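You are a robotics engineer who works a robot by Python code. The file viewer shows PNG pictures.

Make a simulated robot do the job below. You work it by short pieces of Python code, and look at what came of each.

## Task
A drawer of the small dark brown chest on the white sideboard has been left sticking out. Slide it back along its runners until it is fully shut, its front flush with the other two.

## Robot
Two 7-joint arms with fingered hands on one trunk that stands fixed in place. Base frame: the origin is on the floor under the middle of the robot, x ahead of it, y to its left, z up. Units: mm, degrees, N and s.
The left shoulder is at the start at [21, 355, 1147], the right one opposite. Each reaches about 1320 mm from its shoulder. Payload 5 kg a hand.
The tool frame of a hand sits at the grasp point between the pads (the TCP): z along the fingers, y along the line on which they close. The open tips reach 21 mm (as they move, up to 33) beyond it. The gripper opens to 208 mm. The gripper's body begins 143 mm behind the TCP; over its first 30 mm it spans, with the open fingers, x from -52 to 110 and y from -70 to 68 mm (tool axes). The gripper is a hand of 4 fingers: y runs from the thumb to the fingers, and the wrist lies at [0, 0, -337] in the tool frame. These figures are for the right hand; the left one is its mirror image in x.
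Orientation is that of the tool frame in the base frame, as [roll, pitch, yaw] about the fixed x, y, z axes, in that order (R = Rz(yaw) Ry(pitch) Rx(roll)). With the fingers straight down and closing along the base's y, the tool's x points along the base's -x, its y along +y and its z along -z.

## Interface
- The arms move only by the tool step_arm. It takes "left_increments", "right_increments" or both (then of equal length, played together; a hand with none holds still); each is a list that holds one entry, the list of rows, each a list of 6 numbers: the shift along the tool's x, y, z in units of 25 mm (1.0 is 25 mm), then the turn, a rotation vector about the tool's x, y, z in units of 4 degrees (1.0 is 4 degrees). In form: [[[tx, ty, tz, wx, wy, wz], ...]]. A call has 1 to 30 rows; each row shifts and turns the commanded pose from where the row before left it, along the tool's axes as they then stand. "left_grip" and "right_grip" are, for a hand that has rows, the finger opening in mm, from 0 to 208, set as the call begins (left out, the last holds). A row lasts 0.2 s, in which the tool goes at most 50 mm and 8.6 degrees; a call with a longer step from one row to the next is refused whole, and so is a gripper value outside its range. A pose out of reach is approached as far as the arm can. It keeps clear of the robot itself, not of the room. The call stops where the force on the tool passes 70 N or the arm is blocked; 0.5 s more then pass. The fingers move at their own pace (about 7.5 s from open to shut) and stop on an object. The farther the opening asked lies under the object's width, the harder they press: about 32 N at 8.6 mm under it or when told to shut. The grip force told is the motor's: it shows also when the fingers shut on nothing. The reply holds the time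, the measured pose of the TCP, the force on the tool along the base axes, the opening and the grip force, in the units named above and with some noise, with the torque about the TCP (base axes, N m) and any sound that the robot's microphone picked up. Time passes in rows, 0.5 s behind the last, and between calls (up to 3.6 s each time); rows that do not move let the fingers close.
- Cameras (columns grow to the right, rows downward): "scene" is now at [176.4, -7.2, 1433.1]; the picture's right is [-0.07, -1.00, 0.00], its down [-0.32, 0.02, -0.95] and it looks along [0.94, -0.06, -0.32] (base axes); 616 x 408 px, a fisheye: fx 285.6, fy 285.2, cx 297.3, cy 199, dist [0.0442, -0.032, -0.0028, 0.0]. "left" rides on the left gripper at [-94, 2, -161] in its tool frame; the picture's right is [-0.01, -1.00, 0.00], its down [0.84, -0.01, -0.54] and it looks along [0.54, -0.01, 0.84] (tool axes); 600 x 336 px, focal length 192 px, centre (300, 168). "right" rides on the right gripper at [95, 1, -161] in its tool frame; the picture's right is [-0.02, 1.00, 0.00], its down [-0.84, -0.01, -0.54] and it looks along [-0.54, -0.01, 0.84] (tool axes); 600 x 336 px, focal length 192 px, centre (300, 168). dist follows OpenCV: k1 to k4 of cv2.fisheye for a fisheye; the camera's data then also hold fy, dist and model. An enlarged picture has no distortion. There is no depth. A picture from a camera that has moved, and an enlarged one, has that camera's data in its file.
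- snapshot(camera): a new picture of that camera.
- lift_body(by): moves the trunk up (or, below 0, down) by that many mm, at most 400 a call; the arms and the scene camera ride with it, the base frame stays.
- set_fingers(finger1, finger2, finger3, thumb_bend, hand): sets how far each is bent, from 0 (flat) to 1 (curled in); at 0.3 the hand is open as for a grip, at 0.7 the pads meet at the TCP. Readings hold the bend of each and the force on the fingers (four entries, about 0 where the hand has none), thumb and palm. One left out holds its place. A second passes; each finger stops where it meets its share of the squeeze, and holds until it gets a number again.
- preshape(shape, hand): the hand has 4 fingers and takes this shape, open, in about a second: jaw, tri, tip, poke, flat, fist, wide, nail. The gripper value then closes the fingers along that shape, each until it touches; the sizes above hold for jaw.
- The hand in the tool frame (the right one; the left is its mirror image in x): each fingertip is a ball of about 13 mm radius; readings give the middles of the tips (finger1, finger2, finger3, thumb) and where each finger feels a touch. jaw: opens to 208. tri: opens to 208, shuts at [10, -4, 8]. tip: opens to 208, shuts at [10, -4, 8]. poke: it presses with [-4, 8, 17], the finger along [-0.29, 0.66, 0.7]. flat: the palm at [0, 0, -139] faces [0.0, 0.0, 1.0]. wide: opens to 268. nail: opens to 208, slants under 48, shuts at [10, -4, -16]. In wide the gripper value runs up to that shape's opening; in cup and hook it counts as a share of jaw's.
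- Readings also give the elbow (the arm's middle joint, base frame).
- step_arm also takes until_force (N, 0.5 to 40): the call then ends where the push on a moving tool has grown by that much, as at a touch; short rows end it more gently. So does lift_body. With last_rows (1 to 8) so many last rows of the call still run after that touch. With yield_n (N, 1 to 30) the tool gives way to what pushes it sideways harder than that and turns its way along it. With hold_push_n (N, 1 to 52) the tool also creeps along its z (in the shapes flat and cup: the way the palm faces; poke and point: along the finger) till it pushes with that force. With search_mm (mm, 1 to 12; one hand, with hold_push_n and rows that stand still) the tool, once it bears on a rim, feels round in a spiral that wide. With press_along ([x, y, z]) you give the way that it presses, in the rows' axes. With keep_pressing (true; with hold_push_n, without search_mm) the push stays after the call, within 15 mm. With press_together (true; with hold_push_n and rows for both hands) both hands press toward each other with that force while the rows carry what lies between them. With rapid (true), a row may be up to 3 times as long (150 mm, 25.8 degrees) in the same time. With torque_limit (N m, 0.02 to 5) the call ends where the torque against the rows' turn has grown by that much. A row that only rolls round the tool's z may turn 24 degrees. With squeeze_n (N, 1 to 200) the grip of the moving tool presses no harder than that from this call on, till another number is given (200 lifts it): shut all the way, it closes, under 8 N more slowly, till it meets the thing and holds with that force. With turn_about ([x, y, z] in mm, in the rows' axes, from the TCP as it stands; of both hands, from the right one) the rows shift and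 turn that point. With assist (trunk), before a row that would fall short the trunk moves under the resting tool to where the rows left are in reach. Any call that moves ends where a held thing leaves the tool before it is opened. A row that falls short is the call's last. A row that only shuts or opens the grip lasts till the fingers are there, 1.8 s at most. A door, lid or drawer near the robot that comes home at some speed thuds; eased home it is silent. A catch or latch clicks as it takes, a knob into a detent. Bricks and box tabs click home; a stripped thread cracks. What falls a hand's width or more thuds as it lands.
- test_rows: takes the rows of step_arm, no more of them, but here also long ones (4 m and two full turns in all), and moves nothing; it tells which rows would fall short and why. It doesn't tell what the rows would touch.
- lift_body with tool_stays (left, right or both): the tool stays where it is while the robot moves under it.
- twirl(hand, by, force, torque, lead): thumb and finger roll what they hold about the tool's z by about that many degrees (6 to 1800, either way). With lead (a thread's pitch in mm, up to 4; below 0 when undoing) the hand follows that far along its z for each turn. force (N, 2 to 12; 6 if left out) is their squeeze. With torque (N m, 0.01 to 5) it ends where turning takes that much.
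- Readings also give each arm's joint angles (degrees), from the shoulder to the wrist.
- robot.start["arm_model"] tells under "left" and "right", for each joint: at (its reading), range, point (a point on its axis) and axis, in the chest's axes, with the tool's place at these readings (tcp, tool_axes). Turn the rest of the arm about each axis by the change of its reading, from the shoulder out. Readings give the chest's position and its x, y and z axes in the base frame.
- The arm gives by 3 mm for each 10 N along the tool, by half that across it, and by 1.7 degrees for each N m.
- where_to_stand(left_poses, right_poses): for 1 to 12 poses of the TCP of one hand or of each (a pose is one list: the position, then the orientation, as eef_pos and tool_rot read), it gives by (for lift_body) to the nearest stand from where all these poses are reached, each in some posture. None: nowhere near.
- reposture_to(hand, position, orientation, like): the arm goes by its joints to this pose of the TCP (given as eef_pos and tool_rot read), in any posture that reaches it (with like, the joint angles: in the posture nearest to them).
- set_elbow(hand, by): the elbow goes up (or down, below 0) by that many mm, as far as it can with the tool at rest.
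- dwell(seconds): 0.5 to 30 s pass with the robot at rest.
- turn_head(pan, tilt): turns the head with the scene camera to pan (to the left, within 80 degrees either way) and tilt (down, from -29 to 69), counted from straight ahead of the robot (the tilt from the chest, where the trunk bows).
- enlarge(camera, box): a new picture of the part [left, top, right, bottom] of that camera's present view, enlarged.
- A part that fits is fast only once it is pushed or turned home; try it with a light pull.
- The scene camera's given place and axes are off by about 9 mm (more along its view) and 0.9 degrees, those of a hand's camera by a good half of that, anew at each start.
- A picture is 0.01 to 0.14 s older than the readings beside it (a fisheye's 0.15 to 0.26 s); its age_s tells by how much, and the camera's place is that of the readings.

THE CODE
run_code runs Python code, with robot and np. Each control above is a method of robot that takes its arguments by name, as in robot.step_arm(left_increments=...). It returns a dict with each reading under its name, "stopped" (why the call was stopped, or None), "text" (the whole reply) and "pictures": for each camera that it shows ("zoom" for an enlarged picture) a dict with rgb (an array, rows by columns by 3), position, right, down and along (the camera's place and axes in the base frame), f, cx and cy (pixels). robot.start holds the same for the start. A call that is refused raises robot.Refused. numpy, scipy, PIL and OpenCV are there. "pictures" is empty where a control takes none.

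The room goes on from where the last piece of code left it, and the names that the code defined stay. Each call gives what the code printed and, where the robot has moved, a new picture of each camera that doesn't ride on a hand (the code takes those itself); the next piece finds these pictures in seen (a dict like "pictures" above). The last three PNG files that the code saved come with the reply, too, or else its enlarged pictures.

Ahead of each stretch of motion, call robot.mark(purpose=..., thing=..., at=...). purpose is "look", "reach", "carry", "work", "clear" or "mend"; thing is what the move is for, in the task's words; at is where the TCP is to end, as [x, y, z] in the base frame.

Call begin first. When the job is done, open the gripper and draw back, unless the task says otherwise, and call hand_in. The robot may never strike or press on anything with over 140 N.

Request:
begin()

```text
The code runs in /workdir/runs/start0.
time: 0.0
left_eef_pos: [552.5, 144.4, 1435.1]
left_tool_rot: [-180.0, -0.1, 169.6]
left_contact_force: [-0.3, 0.0, -0.9]
left_wrist_torque: [0.01, 0.0, 0.02]
left_gripper_width: 207.9
left_finger_force: 0.1
left_shape: jaw
left_bend: [0.3, 0.3, 0.3, 0.3]
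left_finger forces: [0.0, 0.1, 0.0, 0.0, 0.1, 0.0]
left_fingertips: [[-29.5, 117.5, 7.3], [28.9, 116.4, 7.7], [29.5, -117.0, 6.8], [-28.8, -116.6, 7.0]]
left_joint angles: [144.8, 18.5, -98.9, 69.5, -42.5, 115.2, -42.5]
left_elbow: [310.5, 479.0, 1545.7]
right_eef_pos: [575.8, -352.2, 1393.8]
right_tool_rot: [-179.9, 0.0, 169.4]
right_contact_force: [0.8, 0.4, -0.2]
right_wrist_torque: [0.01, 0.01, -0.02]
right_gripper_width: 207.9
right_finger_force: 0.0
right_shape: jaw
right_bend: [0.3, 0.3, 0.3, 0.3]
right_finger forces: [0.0, 0.0, 0.0, 0.1, 0.1, 0.0]
right_fingertips: [[28.6, 116.6, 9.5], [-29.9, 116.0, 8.5], [-28.8, -116.0, 8.6], [29.7, -117.0, 8.4]]
right_joint angles: [148.1, 35.9, -109.0, 78.7, 132.8, -115.2, -34.7]
right_elbow: [260.4, -627.1, 1506.5]
trunk travel left (down, up): [-524.0, 97.0]
chest position: [-0.3, 0.8, 1147.0]
chest axes: [[1.0, 0.0, -0.0028], [0.0, 1.0, 0.0], [0.0028, 0.0, 1.0]]
head pan, tilt: [-3.9, 18.9]
at 0 s; pictures: scene
```

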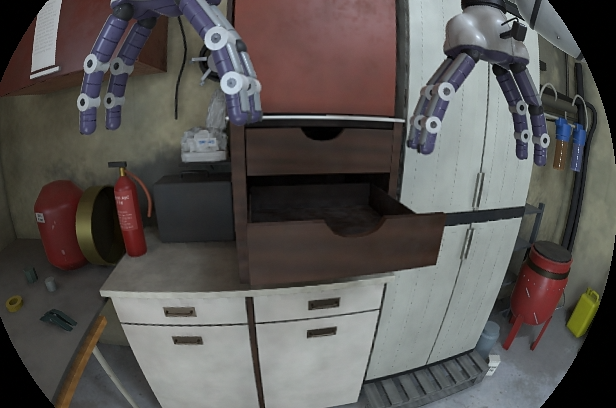

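```python
from PIL import Image
s=robot.start
print(s.keys())
for k,v in s['pictures']['scene'].items():
    if k!='rgb': print(k,v)
print(s['arm_model'])
z=robot.enlarge(camera='scene',box=[200,90,470,320])
p=z['pictures']['zoom']
print({k:v for k,v in p.items() if k!='rgb'},p['rgb'].shape)
Image.fromarray(p['rgb']).save('z0.png'); Z0=p
L0=robot.snapshot(camera='left')['pictures']['left']
R0=robot.snapshot(camera='right')['pictures']['right']
for p in (L0,R0): print({k:v for k,v in p.items() if k!='rgb'})
Image.fromarray(L0['rgb']).resize((1200,672),Image.LANCZOS).save('l0.png')
Image.fromarray(R0['rgb']).resize((1200,672),Image.LANCZOS).save('r0.png')
```

```text
dict_keys(['stopped', 'text', 'time', 'left_eef_pos', 'left_tool_rot', 'left_contact_force', 'left_wrist_torque', 'left_gripper_width', 'left_finger_force', 'left_shape', 'left_bend', 'left_finger forces', 'left_fingertips', 'left_joint angles', 'left_elbow', 'right_eef_pos', 'right_tool_rot', 'right_contact_force', 'right_wrist_torque', 'right_gripper_width', 'right_finger_force', 'right_shape', 'right_bend', 'right_finger forces', 'right_fingertips', 'right_joint angles', 'right_elbow', 'trunk travel left (down, up)', 'chest position', 'chest axes', 'head pan, tilt', 'pictures', 'arm_model'])
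position [ 176.4   -7.2 1433.1]
right [-0.0683 -0.9977  0.    ]
down [-0.3234  0.0221 -0.946 ]
along [ 0.9438 -0.0646 -0.3242]
f 285.6
cx 297.3
cy 199.0
fy 285.2
dist [ 0.0442 -0.032  -0.0028  0.    ]
model fisheye
age_s 0.252
{'left': {'at': [144.82, 18.51, -98.92, 69.55, -42.52, 115.16, -42.55], 'range': [[-66.0, 170.0], [-23.0, 147.0], [-147.0, 147.0], [2.0, 144.0], [-164.0, 164.0], [-115.0, 115.0], [-172.0, 172.0]], 'point': [[20.0, 268.6, 0.0], [20.0, 355.3, 0.0], [103.6, 403.8, 118.5], [309.9, 482.3, 401.2], [397.0, 390.1, 490.3], [550.2, 144.8, 627.0], [550.4, 144.7, 572.0]], 'axis': [[0.0, -1.0, 0.0], [-0.8173, 0.0, 0.5762], [-0.5464, -0.3175, -0.775], [0.7791, 0.147, -0.6095], [-0.479, 0.7668, -0.4273], [0.8476, 0.5306, 0.0022], [-0.0031, 0.0008, 1.0]], 'slides': [False, False, False, False, False, False, False], 'tcp': [551.3, 144.5, 289.8], 'tool_axes': [[-0.9833, 0.1822, -0.0032], [0.1822, 0.9833, -0.0002], [0.0031, -0.0008, -1.0]]}, 'right': {'at': [148.07, 35.87, -108.97, 78.71, 132.82, -115.17, -34.74], 'range': [[-66.0, 170.0], [-23.0, 147.0], [-147.0, 147.0], [2.0, 144.0], [-164.0, 164.0], [-115.0, 115.0], [-172.0, 172.0]], 'point': [[20.0, -268.6, 0.0], [20.0, -355.3, 0.0], [85.6, -444.9, 105.1], [259.6, -625.4, 361.6], [367.7, -556.5, 448.8], [573.0, -352.8, 585.4], [573.2, -352.8, 530.4]], 'axis': [[0.0, -1.0, 0.0], [0.8487, 0.0, -0.5289], [0.4286, -0.5859, 0.6877], [-0.7018, 0.2635, 0.6618], [0.6419, 0.6368, 0.4271], [0.7036, -0.7106, 0.002], [0.0029, 0.0001, -1.0]], 'slides': [False, False, False, False, False, False, False], 'tcp': [574.0, -352.8, 248.2], 'tool_axes': [[-0.9831, 0.1829, -0.0028], [0.1829, 0.9831, 0.0006], [0.0029, 0.0001, -1.0]]}}
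{'position': array([ 176.4,   -7.2, 1433.1]), 'right': array([-0.0683, -0.9977,  0.    ]), 'down': array([-0.3234,  0.0221, -0.946 ]), 'along': array([ 0.9438, -0.0646, -0.3242]), 'f': 557.7, 'cx': 208.6, 'cy': 291.8, 'age_s': 0.252} (616, 616, 3)
{'position': array([ 645.6,  128.5, 1595.2]), 'right': array([-1.685e-01, -9.857e-01,  8.000e-04]), 'down': array([-0.8304,  0.1424,  0.5386]), 'along': array([-0.5311,  0.0901, -0.8426]), 'f': 191.5, 'cx': 300.0, 'cy': 168.0, 'age_s': 0.033}
{'position': array([ 483.9, -332.9, 1554.8]), 'right': array([0.1961, 0.9806, 0.0028]), 'down': array([ 0.8263, -0.1668,  0.5381]), 'along': array([ 0.5281, -0.1033, -0.8429]), 'f': 191.5, 'cx': 300.0, 'cy': 168.0, 'age_s': 0.03}
at 0 s; pictures: z0.png, l0.png, r0.png
```

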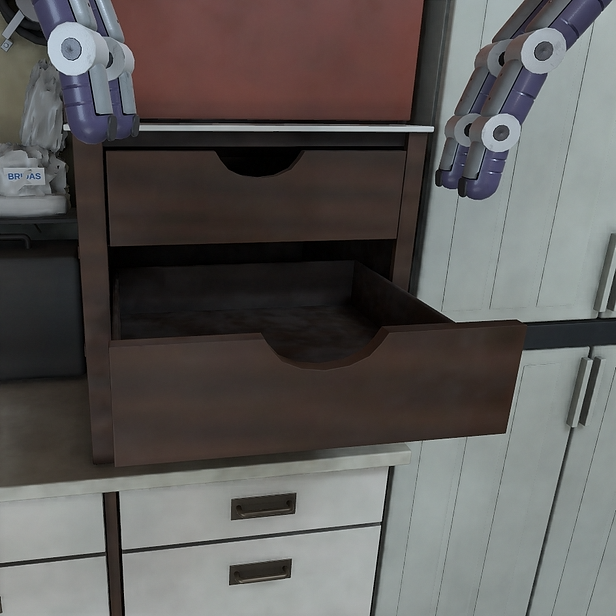

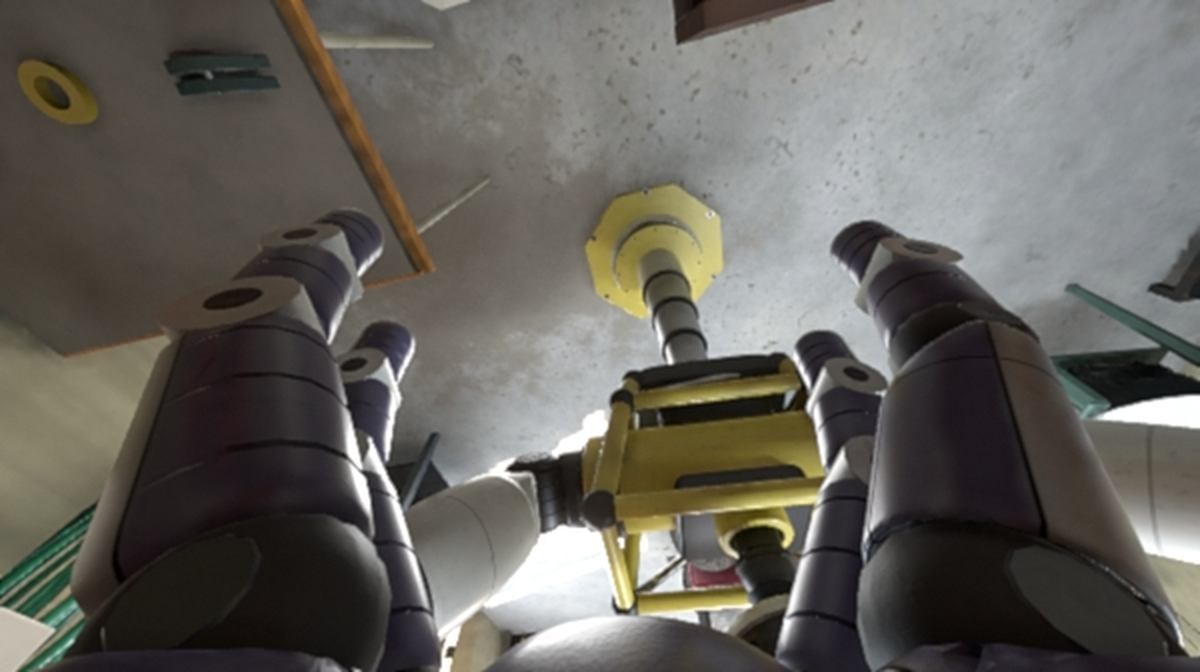

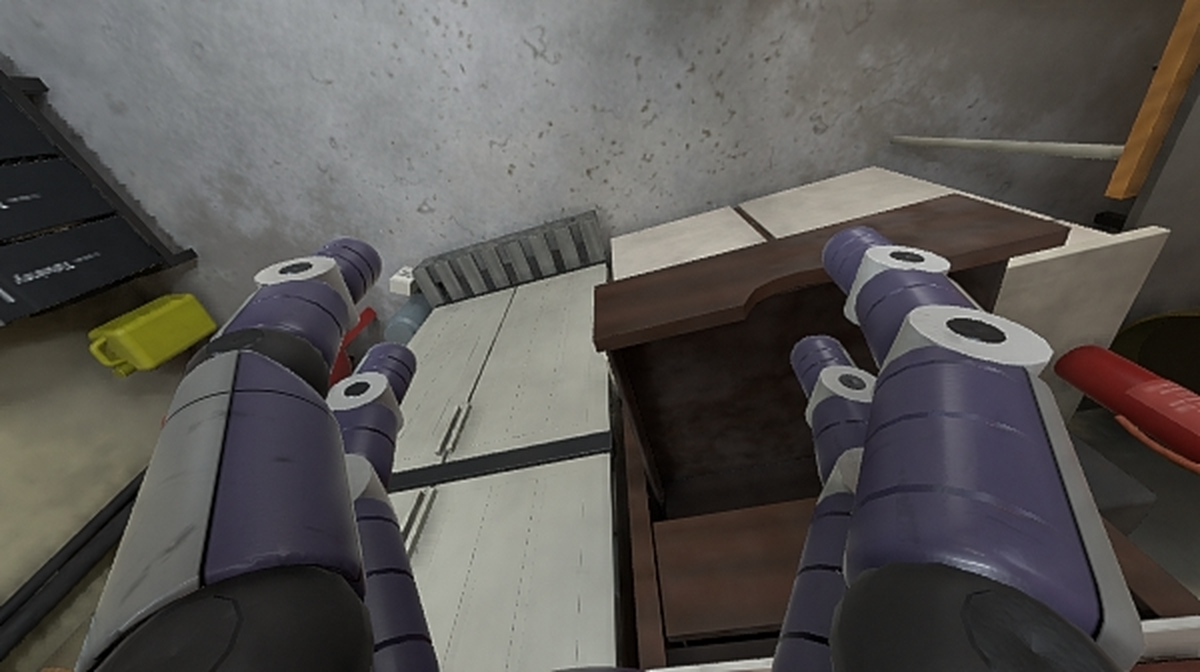

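```python
def zoom(cam,box,name):
    p=robot.enlarge(camera=cam,box=box)['pictures']['zoom']
    im=p['rgb'].astype(float)/255
    Image.fromarray((im**0.65*255).astype(np.uint8)).save(name)
    print(name,p['rgb'].shape,{k:v for k,v in p.items() if k!='rgb'})
    return p
ZR1=zoom('right',[270,110,390,230],'zr1.png')
ZR2=zoom('right',[440,60,560,180],'zr2.png')
ZR3=zoom('right',[290,216,410,336],'zr3.png')
```

```text
zr1.png (336, 600, 3) {'position': array([ 483.9, -332.9, 1554.8]), 'right': array([0.1961, 0.9806, 0.0028]), 'down': array([ 0.8263, -0.1668,  0.5381]), 'along': array([ 0.5281, -0.1033, -0.8429]), 'f': 536.2, 'cx': 216.0, 'cy': 162.4, 'age_s': 0.03}
zr2.png (336, 600, 3) {'position': array([ 483.9, -332.9, 1554.8]), 'right': array([0.1961, 0.9806, 0.0028]), 'down': array([ 0.8263, -0.1668,  0.5381]), 'along': array([ 0.5281, -0.1033, -0.8429]), 'f': 536.2, 'cx': -240.0, 'cy': 302.4, 'age_s': 0.03}
zr3.png (336, 600, 3) {'position': array([ 483.9, -332.9, 1554.8]), 'right': array([0.1961, 0.9806, 0.0028]), 'down': array([ 0.8263, -0.1668,  0.5381]), 'along': array([ 0.5281, -0.1033, -0.8429]), 'f': 536.2, 'cx': 160.0, 'cy': -134.4, 'age_s': 0.03}
at 0 s; pictures: zr1.png, zr2.png, zr3.png
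```

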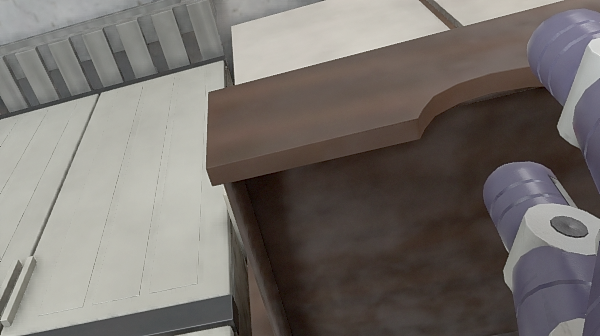

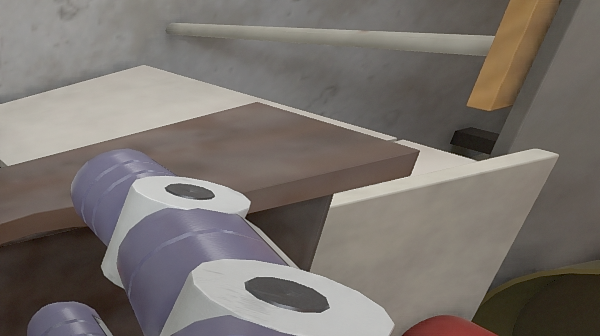

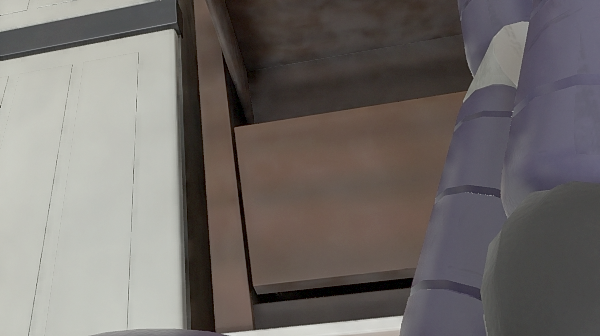

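```python
ZS1=zoom('scene',[350,170,460,280],'zs1.png')
ZS2=zoom('scene',[215,190,325,300],'zs2.png')
ZS3=zoom('scene',[220,70,420,270],'zs3.png')
```

```text
zs1.png (616, 616, 3) {'position': array([ 176.4,   -7.2, 1433.1]), 'right': array([-0.0683, -0.9977,  0.    ]), 'down': array([-0.3234,  0.0221, -0.946 ]), 'along': array([ 0.9438, -0.0646, -0.3242]), 'f': 1326.6, 'cx': -247.9, 'cy': 167.7, 'age_s': 0.252}
zs2.png (616, 616, 3) {'position': array([ 176.4,   -7.2, 1433.1]), 'right': array([-0.0683, -0.9977,  0.    ]), 'down': array([-0.3234,  0.0221, -0.946 ]), 'along': array([ 0.9438, -0.0646, -0.3242]), 'f': 1503.1, 'cx': 462.9, 'cy': 48.3, 'age_s': 0.252}
zs3.png (616, 616, 3) {'position': array([ 176.4,   -7.2, 1433.1]), 'right': array([-0.0683, -0.9977,  0.    ]), 'down': array([-0.3234,  0.0221, -0.946 ]), 'along': array([ 0.9438, -0.0646, -0.3242]), 'f': 786.4, 'cx': 232.1, 'cy': 404.1, 'age_s': 0.252}
at 0 s; pictures: zs1.png, zs2.png, zs3.png
```

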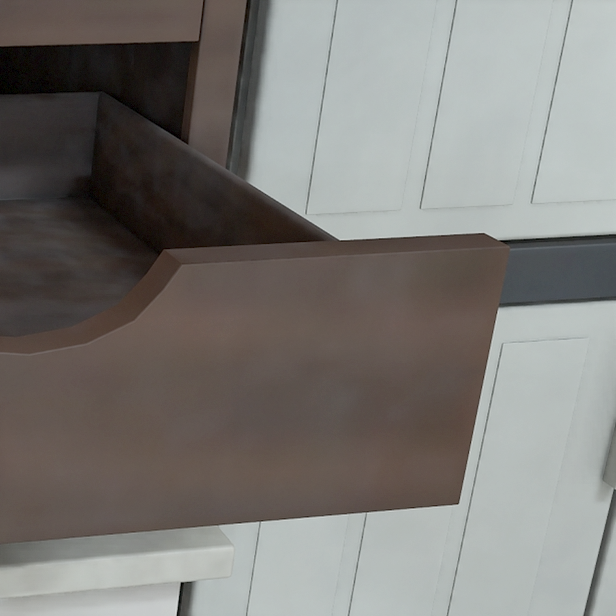

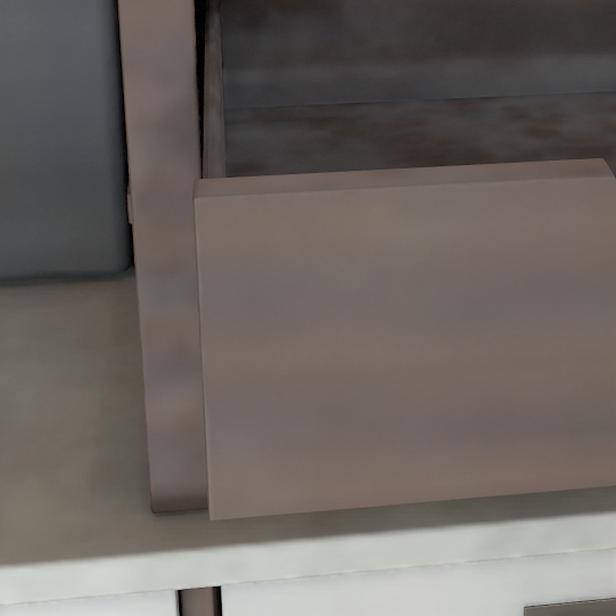

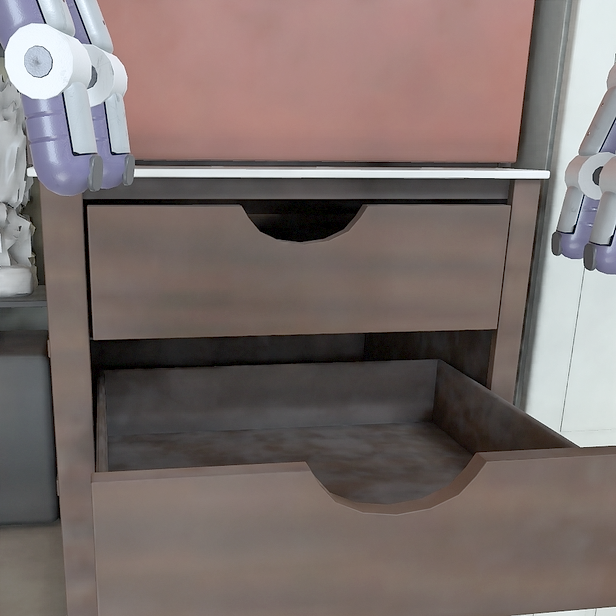

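```python
np.set_printoptions(precision=1,suppress=True)
def ray(p,u,v):
    d=np.array(p['along'])+np.array(p['right'])*(u-p['cx'])/p['f']+np.array(p['down'])*(v-p['cy'])/p['f']
    return np.array(p['position'],float),d/np.linalg.norm(d)
def tri(*rs):
    A=np.zeros((3,3));b=np.zeros(3)
    for o,d in rs:
        M=np.eye(3)-np.outer(d,d);A+=M;b+=M@o
    x=np.linalg.solve(A,b)
    return x,[round(float(np.linalg.norm(np.cross(x-o,d))),1) for o,d in rs]
P={}
P['TR']=tri(ray(ZS1,510,247),ray(ZR1,207,169))
P['TRb']=tri(ray(ZS1,484,233),ray(ZR1,212,185))
P['BR']=tri(ray(ZS1,459,503),ray(ZR1,208,92))
P['notchR']=tri(ray(ZS1,181,264),ray(ZR1,419,119))
P['TL']=tri(ray(ZS2,195,197),ray(ZR2,420,151))
P['TLb']=tri(ray(ZS2,196,179),ray(ZR2,411,175))
P['BL']=tri(ray(ZS2,210,520),ray(ZR2,256,102))
P['top_BR']=tri(ray(ZS3,497,328),ray(ZR3,235,127))
P['top_TR']=tri(ray(ZS3,511,205),ray(ZR3,254,286))
P['TL_l']=tri(ray(ZS2,195,197),ray(L0,338.5,22))
for k,v in P.items(): print(k,v)
def onz(r,z):
    o,d=r; return o+d*(z-o[2])/d[2]
for nm,a,b,z in [('top bottom edge',ray(ZS3,93,340),ray(ZS3,497,328),P['top_BR'][0][2]),('open top',ray(ZS2,195,197),ray(ZS1,510,247),P['TR'][0][2]),('open bottom',ray(ZS2,210,520),ray(ZS1,459,503),P['BR'][0][2])]:
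    A=onz(a,z);B=onz(b,z);d=A-B
    print(nm,A,B,np.linalg.norm(d),np.degrees(np.arctan2(-d[0],d[1])))
```

```text
TR (array([ 705.9, -384.5, 1206.1]), [1.2, 1.2])
TRb (array([ 722.3, -383.2, 1206. ]), [0.4, 0.4])
BR (array([ 703. , -383.6, 1074. ]), [0.3, 0.3])
notchR (array([ 690.2, -225.5, 1210.3]), [2.5, 2.5])
TL (array([ 664.8,   55.6, 1215.6]), [3.6, 3.6])
TLb (array([ 681. ,   56.9, 1215.5]), [3.7, 3.7])
BL (array([ 664.1,   57.4, 1081.2]), [3.0, 3.0])
top_BR (array([1017.4, -361. , 1229.5]), [2.5, 2.5])
top_TR (array([1021.8, -362.6, 1364.6]), [3.7, 3.7])
TL_l (array([ 667.4,   58. , 1210.1]), [3.9, 3.9])
top bottom edge [ 985.7   83.5 1229.5] [1009.6 -359.7 1229.5] 443.8444815477817 3.0776697955001433
open top [ 678.4   55.5 1206.1] [ 704.3 -384.7 1206.1] 441.0106764161304 3.3620323127885925
open bottom [ 670.1   56.5 1074. ] [ 702.7 -383.7 1074. ] 441.4572475960981 4.246568195584975
at 0 s; pictures: none, as the robot has not moved
```

```python
from scipy.spatial.transform import Rotation as Rot, Slerp
yaw=np.radians(4.2)
n=np.array([np.cos(yaw),np.sin(yaw),0]); t=np.array([-n[1],n[0],0]); up=np.array([0,0,1.])
C=(P['TR'][0]+P['TL'][0]+P['BR'][0]+P['BL'][0])/4
def onplane(r,p0):
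    o,d=r; return o+d*((p0-o)@n)/(d@n)
print('centre',C,'notch bottom',onplane(ray(ZS3,395,514),C),'travel',(P['top_BR'][0]-C)@n)
print('chest foot',onplane(ray(ZS2,152,514),P['top_BR'][0]))
def Rtool(tilt):
    a=np.radians(tilt); z=n*np.cos(a)-up*np.sin(a); y=t; x=np.cross(y,z)
    return Rot.from_matrix(np.c_[x,y,z])
def rows_from(p0,R0_,poses):
    rows=[];p=np.array(p0,float);R=R0_
    for q,Q in poses:
        rows.append(list(R.inv().apply(q-p)/25)+list(np.degrees((R.inv()*Q).as_rotvec())/4)); p,R=q,Q
    return [[float(v) for v in r] for r in rows]
def smooth(p0,Ra,p1,Rb,N):
    sl=Slerp([0,1],Rot.concatenate([Ra,Rb]))
    out=[]
    for i in range(1,N+1):
        u=i/N; s_=min(1,u*u*(3-2*u)); out.append((np.array(p0)+(np.array(p1)-p0)*s_,sl(s_)))
    return out
p0=np.array(s['right_eef_pos']);Ra=Rot.from_euler('xyz',s['right_tool_rot'],degrees=True)
pre=C-60*n; pre[2]=1102
for tilt in (15,25,32):
    Rb=Rtool(tilt)
    poses=smooth(p0,Ra,pre,Rb,18)+[(pre+n*d,Rb) for d in (50,100,150,200,250,300,350,380)]
    r=robot.test_rows(right_increments=[rows_from(p0,Ra,poses)])
    print(tilt,pre,Rb.as_euler('xyz',degrees=True),r['text'])
```

```text
centre [ 684.5 -163.8 1144.2] notch bottom [ 684.3 -161.2 1171. ] travel 317.6267074624485
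chest foot [981.2 132.2 853.9]
15 [ 624.6 -168.2 1102. ] [-180.    75.  -175.8] right hand would fall short: row 14, 15, 16, 17 (row 14: joint 4 at its end (1 is at the shoulder); short by 21.0 mm and 5.0 degrees; another posture of the arm reaches the last pose; with assist the robot looks for a place from which the rows are in reach)
right fingertips at the last pose, as now bent (base frame): [[996.0, -24.0, 1072.0], [1010.0, -23.0, 1128.0], [1028.0, -255.0, 1127.0], [1012.0, -257.0, 1072.0]]
25 [ 624.6 -168.2 1102. ] [-180.    65.  -175.8] right hand would fall short: row 16, 17 (row 16: joint 4 at its end (1 is at the shoulder); short by 14.0 mm and 3.0 degrees; another posture of the arm reaches the last pose; with assist the robot looks for a place from which the rows are in reach)
right fingertips at the last pose, as now bent (base frame): [[990.0, -24.0, 1072.0], [1015.0, -23.0, 1125.0], [1032.0, -254.0, 1124.0], [1007.0, -257.0, 1072.0]]
32 [ 624.6 -168.2 1102. ] [-180.    58.  -175.8] every row is in reach
right fingertips at the last pose, as now bent (base frame): [[987.0, -25.0, 1073.0], [1017.0, -23.0, 1122.0], [1035.0, -254.0, 1122.0], [1003.0, -257.0, 1073.0]]
at 0 s; pictures: scene
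```

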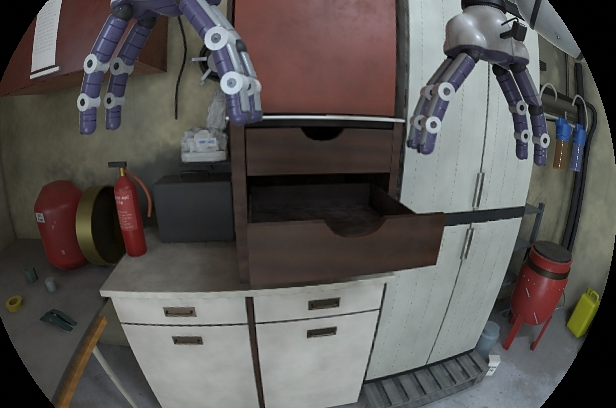

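```python
pre=C-72*n; pre[2]=1124
for tilt in (32,35):
    Rb=Rtool(tilt)
    poses=smooth(p0,Ra,pre,Rb,22)
    r=robot.test_rows(right_increments=[rows_from(p0,Ra,poses+[(pre+n*d,Rb) for d in (50,100,150,200,250,300,350,380)])])
    print(tilt,pre,r['text'])
tips=np.array([[sx*29,sy*y,z] for sx in(-1,1) for sy in(-1,1) for y,z in((117,8),(48,20))])
for q,Q in poses[::2]+poses[-1:]:
    w=q+Q.apply(tips); print(q, 'gap',round(float(((C-w)@n).min()-13),1),'low',round(w[:,2].min()-13))
```

```text
32 [ 612.7 -169.  1124. ] every row is in reach
right fingertips at the last pose, as now bent (base frame): [[975.0, -26.0, 1095.0], [1005.0, -23.0, 1145.0], [1023.0, -255.0, 1144.0], [991.0, -258.0, 1095.0]]
35 [ 612.7 -169.  1124. ] every row is in reach
right fingertips at the last pose, as now bent (base frame): [[974.0, -26.0, 1095.0], [1007.0, -24.0, 1143.0], [1024.0, -255.0, 1142.0], [990.0, -258.0, 1095.0]]
[ 576.  -351.1 1392.2] gap 51.0 low 1359
[ 577.7 -342.9 1380.1] gap 49.6 low 1346
[ 580.6 -328.1 1358.3] gap 47.3 low 1321
[ 584.6 -308.4 1329.2] gap 44.6 low 1289
[ 589.3 -285.3 1295.3] gap 42.0 low 1252
[ 594.2 -260.6 1258.9] gap 39.8 low 1213
[ 599.2 -235.9 1222.5] gap 37.8 low 1175
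[ 603.8 -212.9 1188.6] gap 33.3 low 1140
[ 607.8 -193.1 1159.5] gap 29.8 low 1111
[ 610.8 -178.3 1137.7] gap 27.4 low 1089
[ 612.4 -170.1 1125.6] gap 26.1 low 1077
[ 612.7 -169.  1124. ] gap 26.0 low 1076
at 0 s; pictures: scene
```

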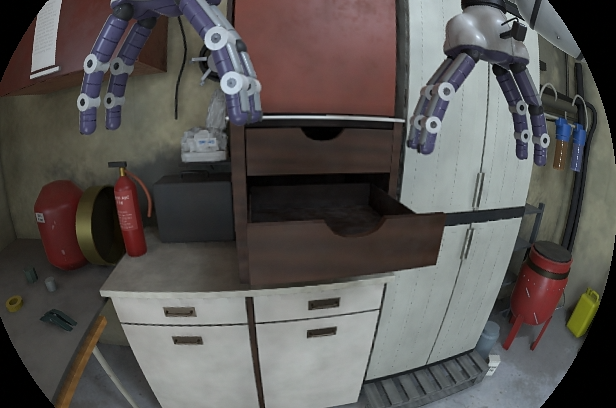

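```python
Rb=Rtool(32)
poses=smooth(p0,Ra,pre,Rb,22)
robot.mark(purpose='reach',thing='the open drawer of the dark brown chest',at=[float(v) for v in pre])
r=robot.step_arm(right_increments=[rows_from(p0,Ra,poses)],right_grip=70)
print(r['text'])
R1=robot.snapshot(camera='right')['pictures']['right']
def sv(p,name): Image.fromarray(((p['rgb']/255.)**0.7*255).astype(np.uint8)).resize((p['rgb'].shape[1]*2,p['rgb'].shape[0]*2),Image.LANCZOS).save(name)
sv(R1,'r1.png')
```

```text
time: 5.0
left_eef_pos: [552.6, 144.5, 1435.0]
left_tool_rot: [-180.0, -0.1, 169.6]
left_contact_force: [1.4, -0.1, 0.5]
left_wrist_torque: [-0.01, 0.03, -0.02]
left_gripper_width: 207.9
left_finger_force: 0.0
left_shape: jaw
left_bend: [0.3, 0.3, 0.3, 0.3]
left_finger forces: [0.0, 0.0, 0.0, 0.1, 0.0, 0.0]
left_fingertips: [[-29.5, 117.5, 7.3], [28.9, 116.4, 7.7], [29.5, -117.0, 6.8], [-28.8, -116.6, 7.0]]
left_joint angles: [144.8, 18.5, -98.9, 69.5, -42.5, 115.2, -42.5]
left_elbow: [310.5, 479.0, 1545.7]
right_eef_pos: [612.3, -170.0, 1125.5]
right_tool_rot: [179.6, 58.1, -176.0]
right_contact_force: [-0.4, -0.5, 0.7]
right_wrist_torque: [0.0, 0.02, 0.01]
right_gripper_width: 70.6
right_finger_force: 0.0
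right_shape: jaw
right_bend: [0.57, 0.57, 0.57, 0.56]
right_finger forces: [0.1, 0.0, 0.0, 0.0, 0.0, 0.0]
right_fingertips: [[29.2, 47.4, 8.9], [-29.2, 47.1, 7.7], [-29.2, -47.6, 7.5], [29.0, -47.6, 8.3]]
right_joint angles: [143.1, 35.9, -115.6, 143.3, 62.7, -73.3, 19.7]
right_elbow: [292.6, -626.0, 1478.9]
right joints allow a turn about the tool's z of: [180.0, -210.0]
trunk travel left (down, up): [-524.0, 97.0]
chest position: [-0.2, 0.8, 1146.8]
chest axes: [[1.0, 0.0, -0.003], [0.0, 1.0, 0.0], [0.003, 0.0, 1.0]]
head pan, tilt: [-3.9, 18.9]
at 5 s; pictures: scene, r1.png
```

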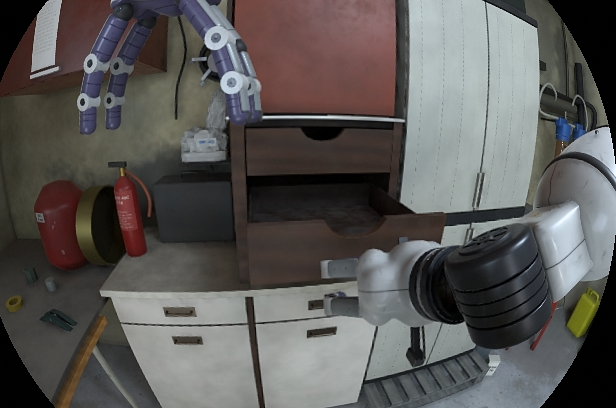

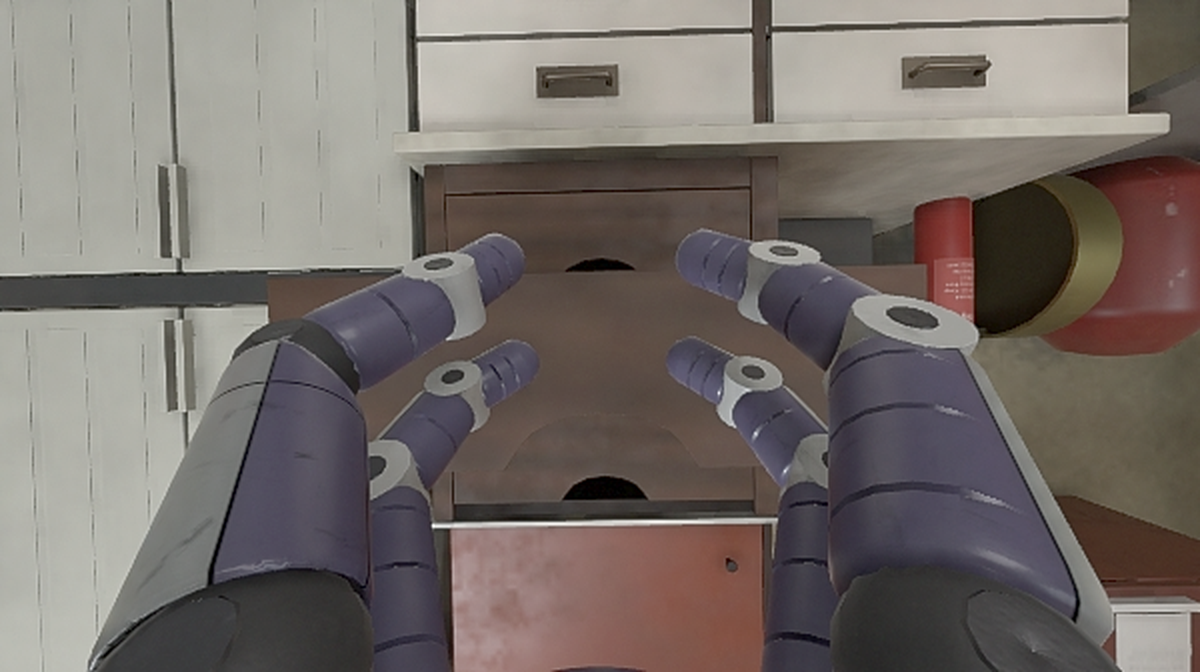

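```python
h=lambda u,v: ray(R1,u/2,v/2)
Q={}
Q['BR']=tri(ray(ZS1,459,503),ray(ZR1,208,92),h(268,276))
Q['BL']=tri(ray(ZS2,210,520),ray(ZR2,256,102),h(926,265))
Q['BR2']=tri(ray(ZR1,208,92),h(268,276))
Q['BL2']=tri(ray(ZR2,256,102),h(926,265))
Q['topTR']=tri(ray(ZS3,511,205),ray(ZR3,254,286),h(454,504))
Q['topTR2']=tri(ray(ZR3,254,286),h(454,504))
Q['topTL']=tri(ray(ZS3,87,205),h(755,499))
Q['foot']=tri(ray(ZS2,152,514),h(778,156))
for k,v in Q.items(): print(k,v,round(float((v[0]-C)@n),1),round(float((v[0]-C)@t),1))
S1=seen['scene']
ZB=zoom('scene',[215,95,425,305],'zb.png')
ZH=zoom('right',[190,60,410,180],'zh.png')
```

```text
BR (array([ 695.1, -380.5, 1085.9]), [6.7, 2.9, 4.9]) -5.2 -216.9
BL (array([ 662.8,   54. , 1086.8]), [6.1, 2.0, 5.2]) -5.7 218.7
BR2 (array([ 695.3, -382.1, 1090.5]), [0.5, 0.5]) -5.2 -218.5
BL2 (array([ 663.1,   51.1, 1091.1]), [1.7, 1.7]) -5.5 215.9
topTR (array([ 993.5, -357.1, 1372.6]), [9.5, 5.3, 4.9]) 294.0 -215.4
topTR2 (array([ 993.4, -359.2, 1377.7]), [0.1, 0.1]) 293.8 -217.5
topTL (array([ 954.1,   75.2, 1371.7]), [3.5, 3.5]) 286.4 218.5
foot (array([967.9, 125.4, 872.4]), [8.2, 8.2]) 303.9 267.6
zb.png (616, 616, 3) {'position': array([ 176.5,   -7.2, 1432.8]), 'right': array([-0.1, -1. ,  0. ]), 'down': array([-0.3,  0. , -0.9]), 'along': array([ 0.9, -0.1, -0.3]), 'f': 751.1, 'cx': 236.5, 'cy': 304.6, 'age_s': 0.226}
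zh.png (336, 600, 3) {'position': array([ 427.2, -182.1, 1130.4]), 'right': array([-0.1,  1. ,  0. ]), 'down': array([-0., -0.,  1.]), 'along': array([1. , 0.1, 0. ]), 'f': 522.2, 'cx': 300.0, 'cy': 298.9, 'age_s': 0.037}
at 5 s; pictures: zb.png, zh.png
```

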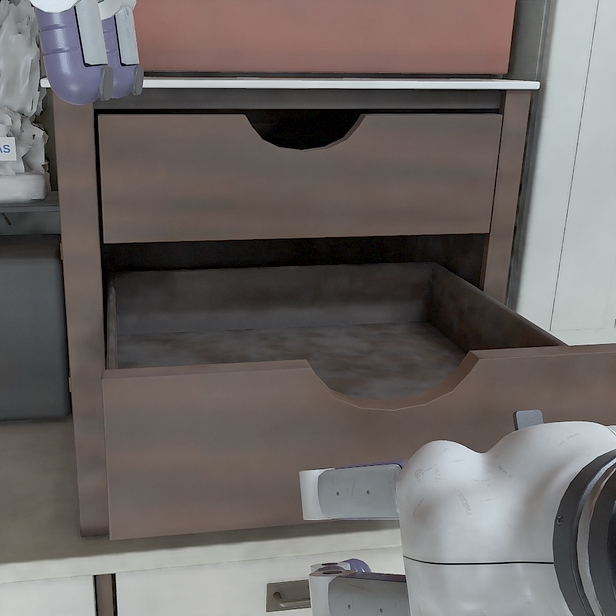

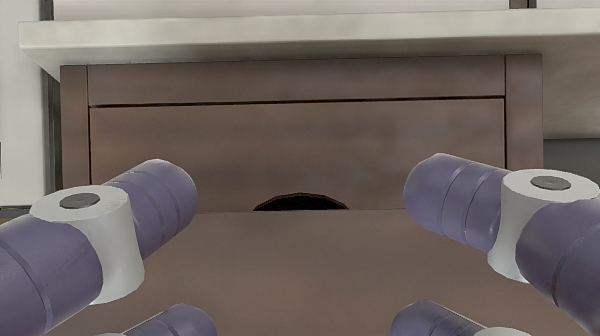

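```python
def cur(r): return np.array(r['right_eef_pos']),Rot.from_euler('xyz',r['right_tool_rot'],degrees=True)
def show(r):
    p,_=cur(r); print('stopped',r['stopped'],'t',r['time'],'pos',p,'along',round(float((p-C)@n),1),'rot',r['right_tool_rot'])
    print('\n'.join(l for l in r['text'].split('\n') if not l.startswith('left_')))
d=305
robot.mark(purpose='work',thing='the open drawer of the dark brown chest',at=[float(v) for v in pre+n*331])
row=[float(v) for v in Rb.inv().apply(n*d/30)/25]+[0,0,0]
r=robot.step_arm(right_increments=[[row]*30],until_force=25)
show(r)
R2=robot.snapshot(camera='right')['pictures']['right']; sv(R2,'r2.png')
ZB2=zoom('scene',[215,95,425,305],'zb2.png')
```

```text
stopped None t 17.8 pos [ 913.8 -146.4 1125.7] along 230.0 rot [179.6, 58.0, -176.2]
time: 17.8
right_eef_pos: [913.8, -146.4, 1125.7]
right_tool_rot: [179.6, 58.0, -176.2]
right_contact_force: [-3.7, -1.1, -0.3]
right_wrist_torque: [0.06, -0.05, -0.01]
right_gripper_width: 71.3
right_finger_force: 0.1
right_shape: jaw
right_bend: [0.57, 0.56, 0.57, 0.56]
right_finger forces: [0.0, 2.3, 1.3, 0.0, 0.0, 0.0]
right_fingertips: [[29.0, 48.3, 8.1], [-29.0, 47.8, 8.3], [-29.2, -47.6, 7.5], [29.0, -47.6, 8.3]]
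right_touch: [-, [-37.0, 47.6, 23.8], [-36.7, -46.4, 23.0], -]
right_joint angles: [128.8, 27.4, -120.9, 105.2, 58.7, -55.2, -0.5]
right_elbow: [394.4, -564.9, 1423.6]
right joints allow a turn about the tool's z of: [260.0, -190.0]
trunk travel left (down, up): [-524.0, 97.0]
chest position: [-0.3, 0.8, 1147.0]
chest axes: [[1.0, 0.0, -0.0028], [0.0, 1.0, 0.0], [0.0028, 0.0, 1.0]]
head pan, tilt: [-3.9, 18.9]
zb2.png (616, 616, 3) {'position': array([ 176.3,   -7.2, 1433.1]), 'right': array([-0.1, -1. ,  0. ]), 'down': array([-0.3,  0. , -0.9]), 'along': array([ 0.9, -0.1, -0.3]), 'f': 751.1, 'cx': 236.5, 'cy': 304.6, 'age_s': 0.236}
at 18 s; pictures: scene, r2.png, zb2.png
```

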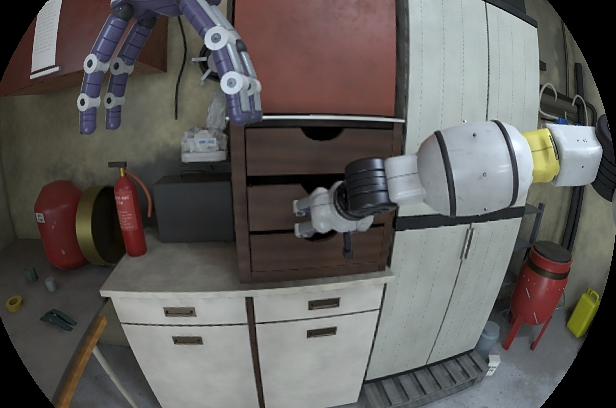

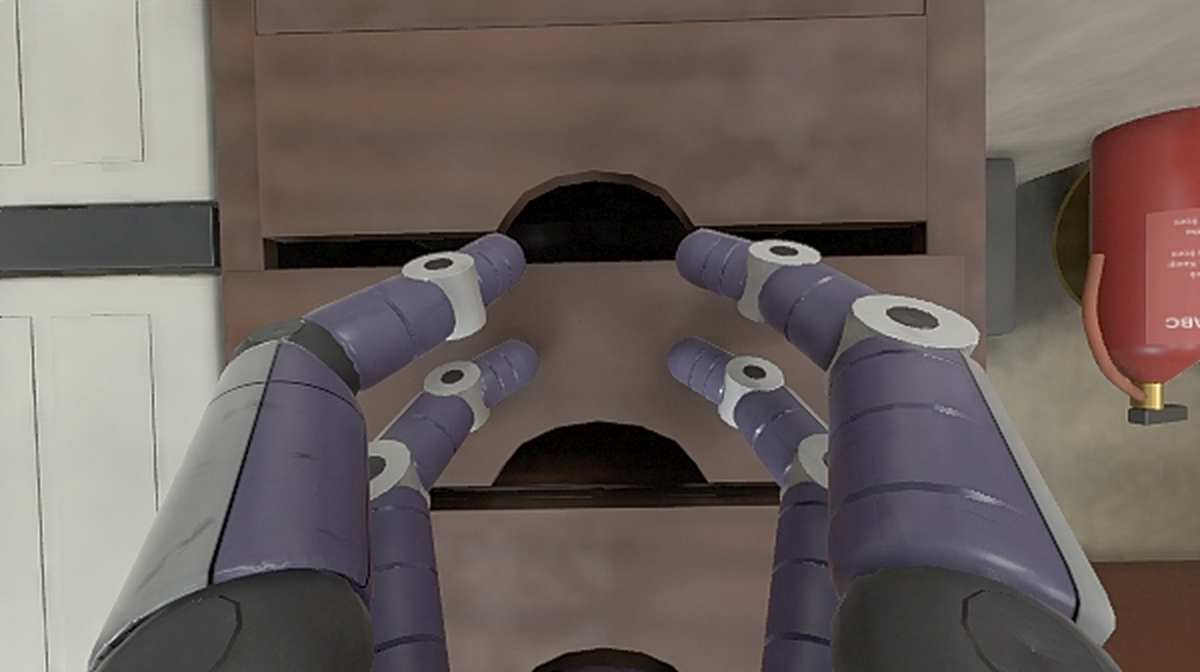

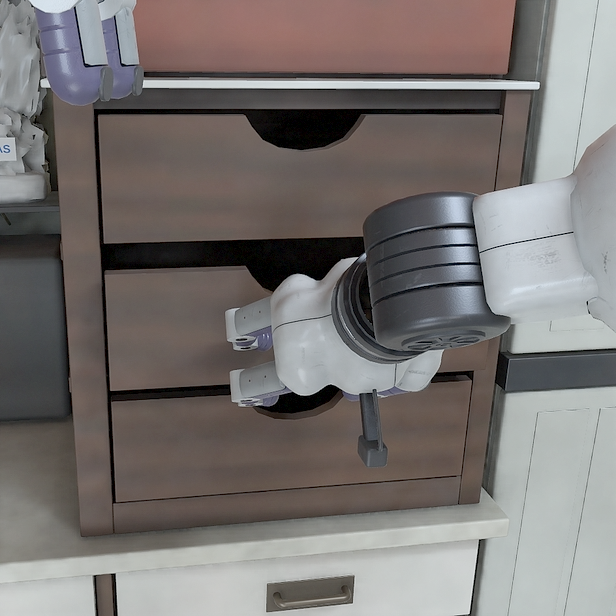

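```python
p,_=cur(r)
robot.mark(purpose='work',thing='the open drawer of the dark brown chest',at=[float(v) for v in p+n*26])
mk=lambda d:[float(v) for v in Rb.inv().apply(n*d)/25]+[0,0,0]
r=robot.step_arm(right_increments=[[mk(4)]*3+[mk(3)]*2+[mk(2)]*10],until_force=9)
show(r)
R3=robot.snapshot(camera='right')['pictures']['right']; sv(R3,'r3.png')
ZB3=zoom('scene',[215,95,425,305],'zb3.png')
```

```text
stopped stopped in row 12 (right hand): the force on the tool changed by as much as was asked; the commanded pose now lies on the row's line, as far along as the tool got t 20.6 pos [ 940.3 -144.3 1125.2] along 256.6 rot [179.6, 58.3, -176.1]
time: 20.6
right_eef_pos: [940.3, -144.3, 1125.2]
right_tool_rot: [179.6, 58.3, -176.1]
right_contact_force: [-4.1, -0.6, 1.3]
right_wrist_torque: [-0.04, -0.14, -0.13]
right_gripper_width: 71.0
right_finger_force: 0.0
right_shape: jaw
right_bend: [0.57, 0.56, 0.57, 0.56]
right_finger forces: [0.0, 0.5, 3.7, 0.1, 0.0, 0.1]
right_fingertips: [[29.2, 46.6, 8.2], [-29.0, 47.8, 8.3], [-29.2, -47.6, 7.5], [29.0, -47.6, 8.3]]
right_touch: [-, [-36.8, 48.1, 23.3], [-37.1, -46.4, 23.3], -]
right_joint angles: [127.6, 26.0, -121.0, 101.4, 59.0, -53.7, -2.0]
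right_elbow: [405.7, -549.2, 1416.3]
right joints allow a turn about the tool's z of: [260.0, -180.0]
trunk travel left (down, up): [-525.0, 96.0]
chest position: [-0.6, 0.7, 1147.2]
chest axes: [[1.0, 0.0002, -0.0025], [-0.0002, 1.0, 0.0001], [0.0025, -0.0001, 1.0]]
head pan, tilt: [-3.9, 18.9]
heard: thud
stopped in row 12 (right hand): the force on the tool changed by as much as was asked; the commanded pose now lies on the row's line, as far along as the tool got
zb3.png (616, 616, 3) {'position': array([ 176. ,   -7.3, 1433.3]), 'right': array([-0.1, -1. , -0. ]), 'down': array([-0.3,  0. , -0.9]), 'along': array([ 0.9, -0.1, -0.3]), 'f': 751.1, 'cx': 236.5, 'cy': 304.6, 'age_s': 0.254}
at 21 s; pictures: scene, r3.png, zb3.png
```

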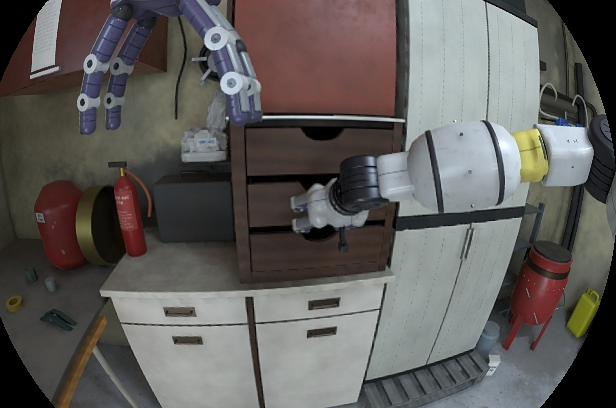

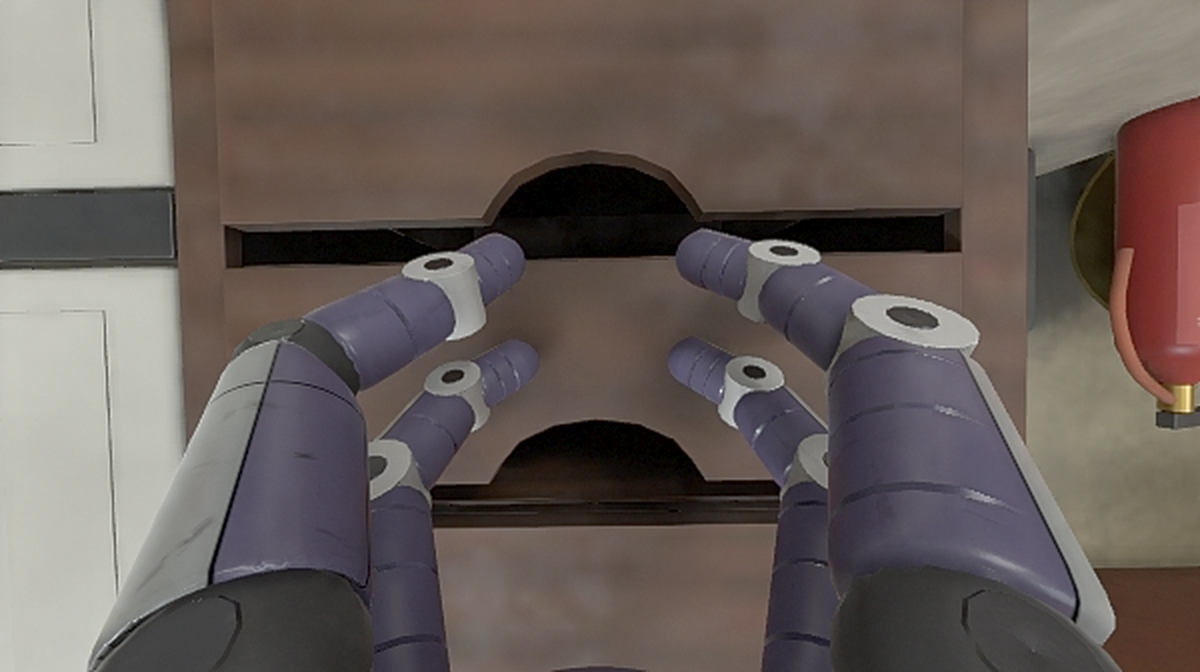

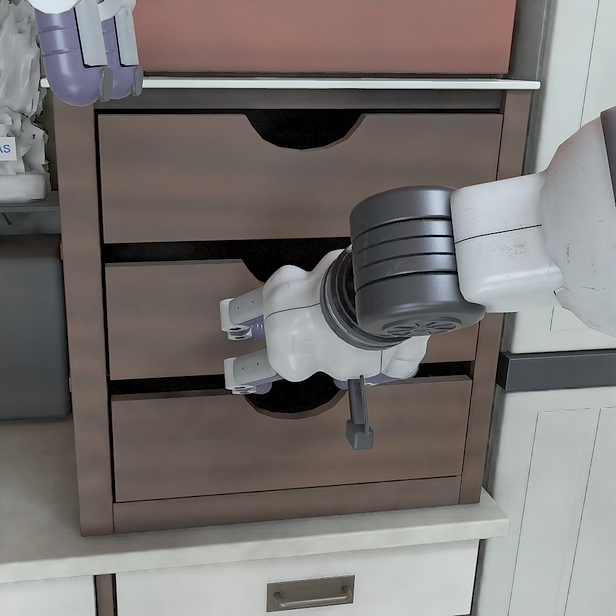

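```python
A=zoom('right',[80,95,160,150],'za.png')
B=zoom('right',[440,88,520,143],'zb.png')
a=s['pictures']['scene']['rgb'].astype(float); b=seen['scene']['rgb'].astype(float)
Image.fromarray(np.clip(np.abs(a-b)*3,0,255).astype(np.uint8)).resize((1232,816)).save('diff.png')
```

```text
za.png (336, 600, 3) {'position': array([ 753. , -155. , 1131.1]), 'right': array([-0.1,  1. ,  0. ]), 'down': array([-0., -0.,  1.]), 'along': array([1. , 0.1, 0. ]), 'f': 1169.8, 'cx': 1399.6, 'cy': 446.0, 'age_s': 0.032}
zb.png (336, 600, 3) {'position': array([ 753. , -155. , 1131.1]), 'right': array([-0.1,  1. ,  0. ]), 'down': array([-0., -0.,  1.]), 'along': array([1. , 0.1, 0. ]), 'f': 1169.8, 'cx': -799.6, 'cy': 488.7, 'age_s': 0.032}
at 21 s; pictures: za.png, zb.png, diff.png
```

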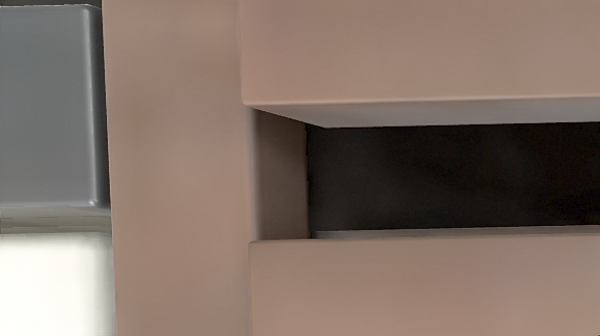

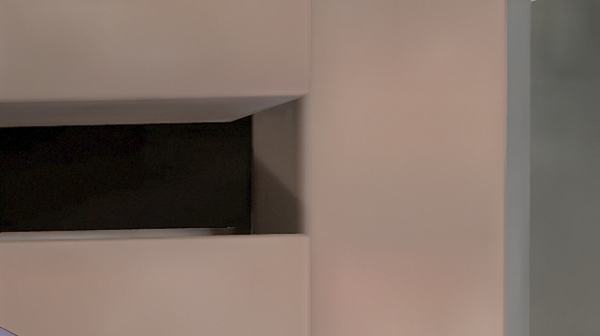

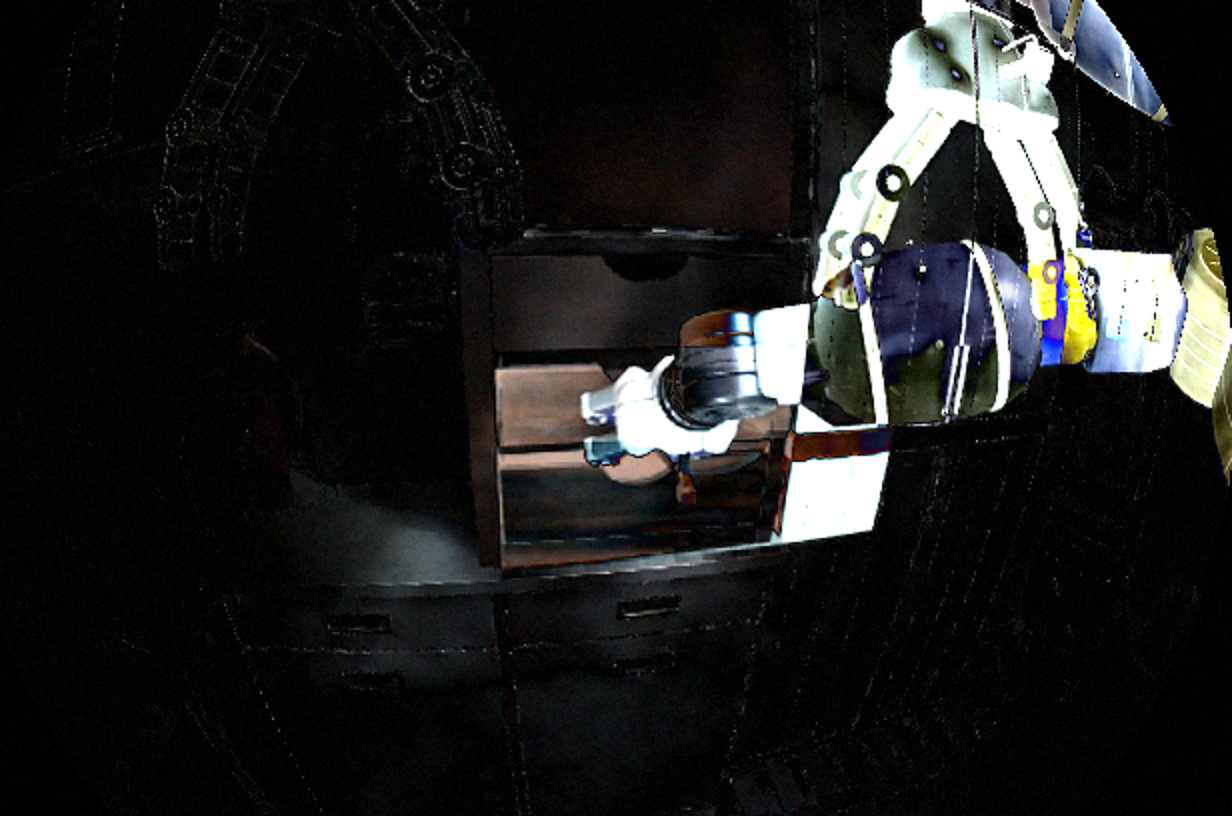

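```python
p,_=cur(r)
D=220;N=20
robot.mark(purpose='clear',thing='the shut drawer of the dark brown chest',at=[float(v) for v in p-n*D])
w=np.sin(np.pi*(np.arange(N)+2.5)/(N+2.5)); w=w/w.sum()*D
r=robot.step_arm(right_increments=[[mk(-x) for x in w]],right_grip=208)
show(r)
R4=robot.snapshot(camera='right')['pictures']['right']; sv(R4,'r4.png')
ZB4=zoom('scene',[215,95,425,305],'zb4.png')
ZB5=zoom('scene',[345,150,425,250],'zb5.png')
```

```text
stopped None t 25.1 pos [ 723.1 -160.  1124.1] along 38.8 rot [179.6, 58.0, -175.9]
time: 25.1
right_eef_pos: [723.1, -160.0, 1124.1]
right_tool_rot: [179.6, 58.0, -175.9]
right_contact_force: [-1.0, 0.1, 0.0]
right_wrist_torque: [-0.01, -0.03, 0.02]
right_gripper_width: 207.5
right_finger_force: 0.2
right_shape: jaw
right_bend: [0.3, 0.3, 0.3, 0.3]
right_finger forces: [0.1, 0.1, 0.1, 0.0, 0.0, 0.0]
right_fingertips: [[28.8, 115.8, 8.2], [-28.9, 115.6, 9.6], [-29.8, -117.0, 8.8], [29.1, -116.9, 7.6]]
right_joint angles: [137.4, 34.3, -118.5, 130.7, 58.3, -67.4, 12.2]
right_elbow: [331.3, -615.2, 1456.7]
right joints allow a turn about the tool's z of: [200.0, -200.0]
trunk travel left (down, up): [-525.0, 96.0]
chest position: [-0.2, 0.8, 1147.1]
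chest axes: [[1.0, 0.0, -0.0029], [0.0, 1.0, 0.0], [0.0029, 0.0, 1.0]]
head pan, tilt: [-3.9, 18.9]
zb4.png (616, 616, 3) {'position': array([ 176.4,   -7.2, 1433.2]), 'right': array([-0.1, -1. ,  0. ]), 'down': array([-0.3,  0. , -0.9]), 'along': array([ 0.9, -0.1, -0.3]), 'f': 751.1, 'cx': 236.5, 'cy': 304.6, 'age_s': 0.233}
zb5.png (616, 616, 3) {'position': array([ 176.4,   -7.2, 1433.2]), 'right': array([-0.1, -1. ,  0. ]), 'down': array([-0.3,  0. , -0.9]), 'along': array([ 0.9, -0.1, -0.3]), 'f': 1635.5, 'cx': -223.1, 'cy': 301.5, 'age_s': 0.233}
at 25 s; pictures: scene, r4.png, zb4.png, zb5.png
```

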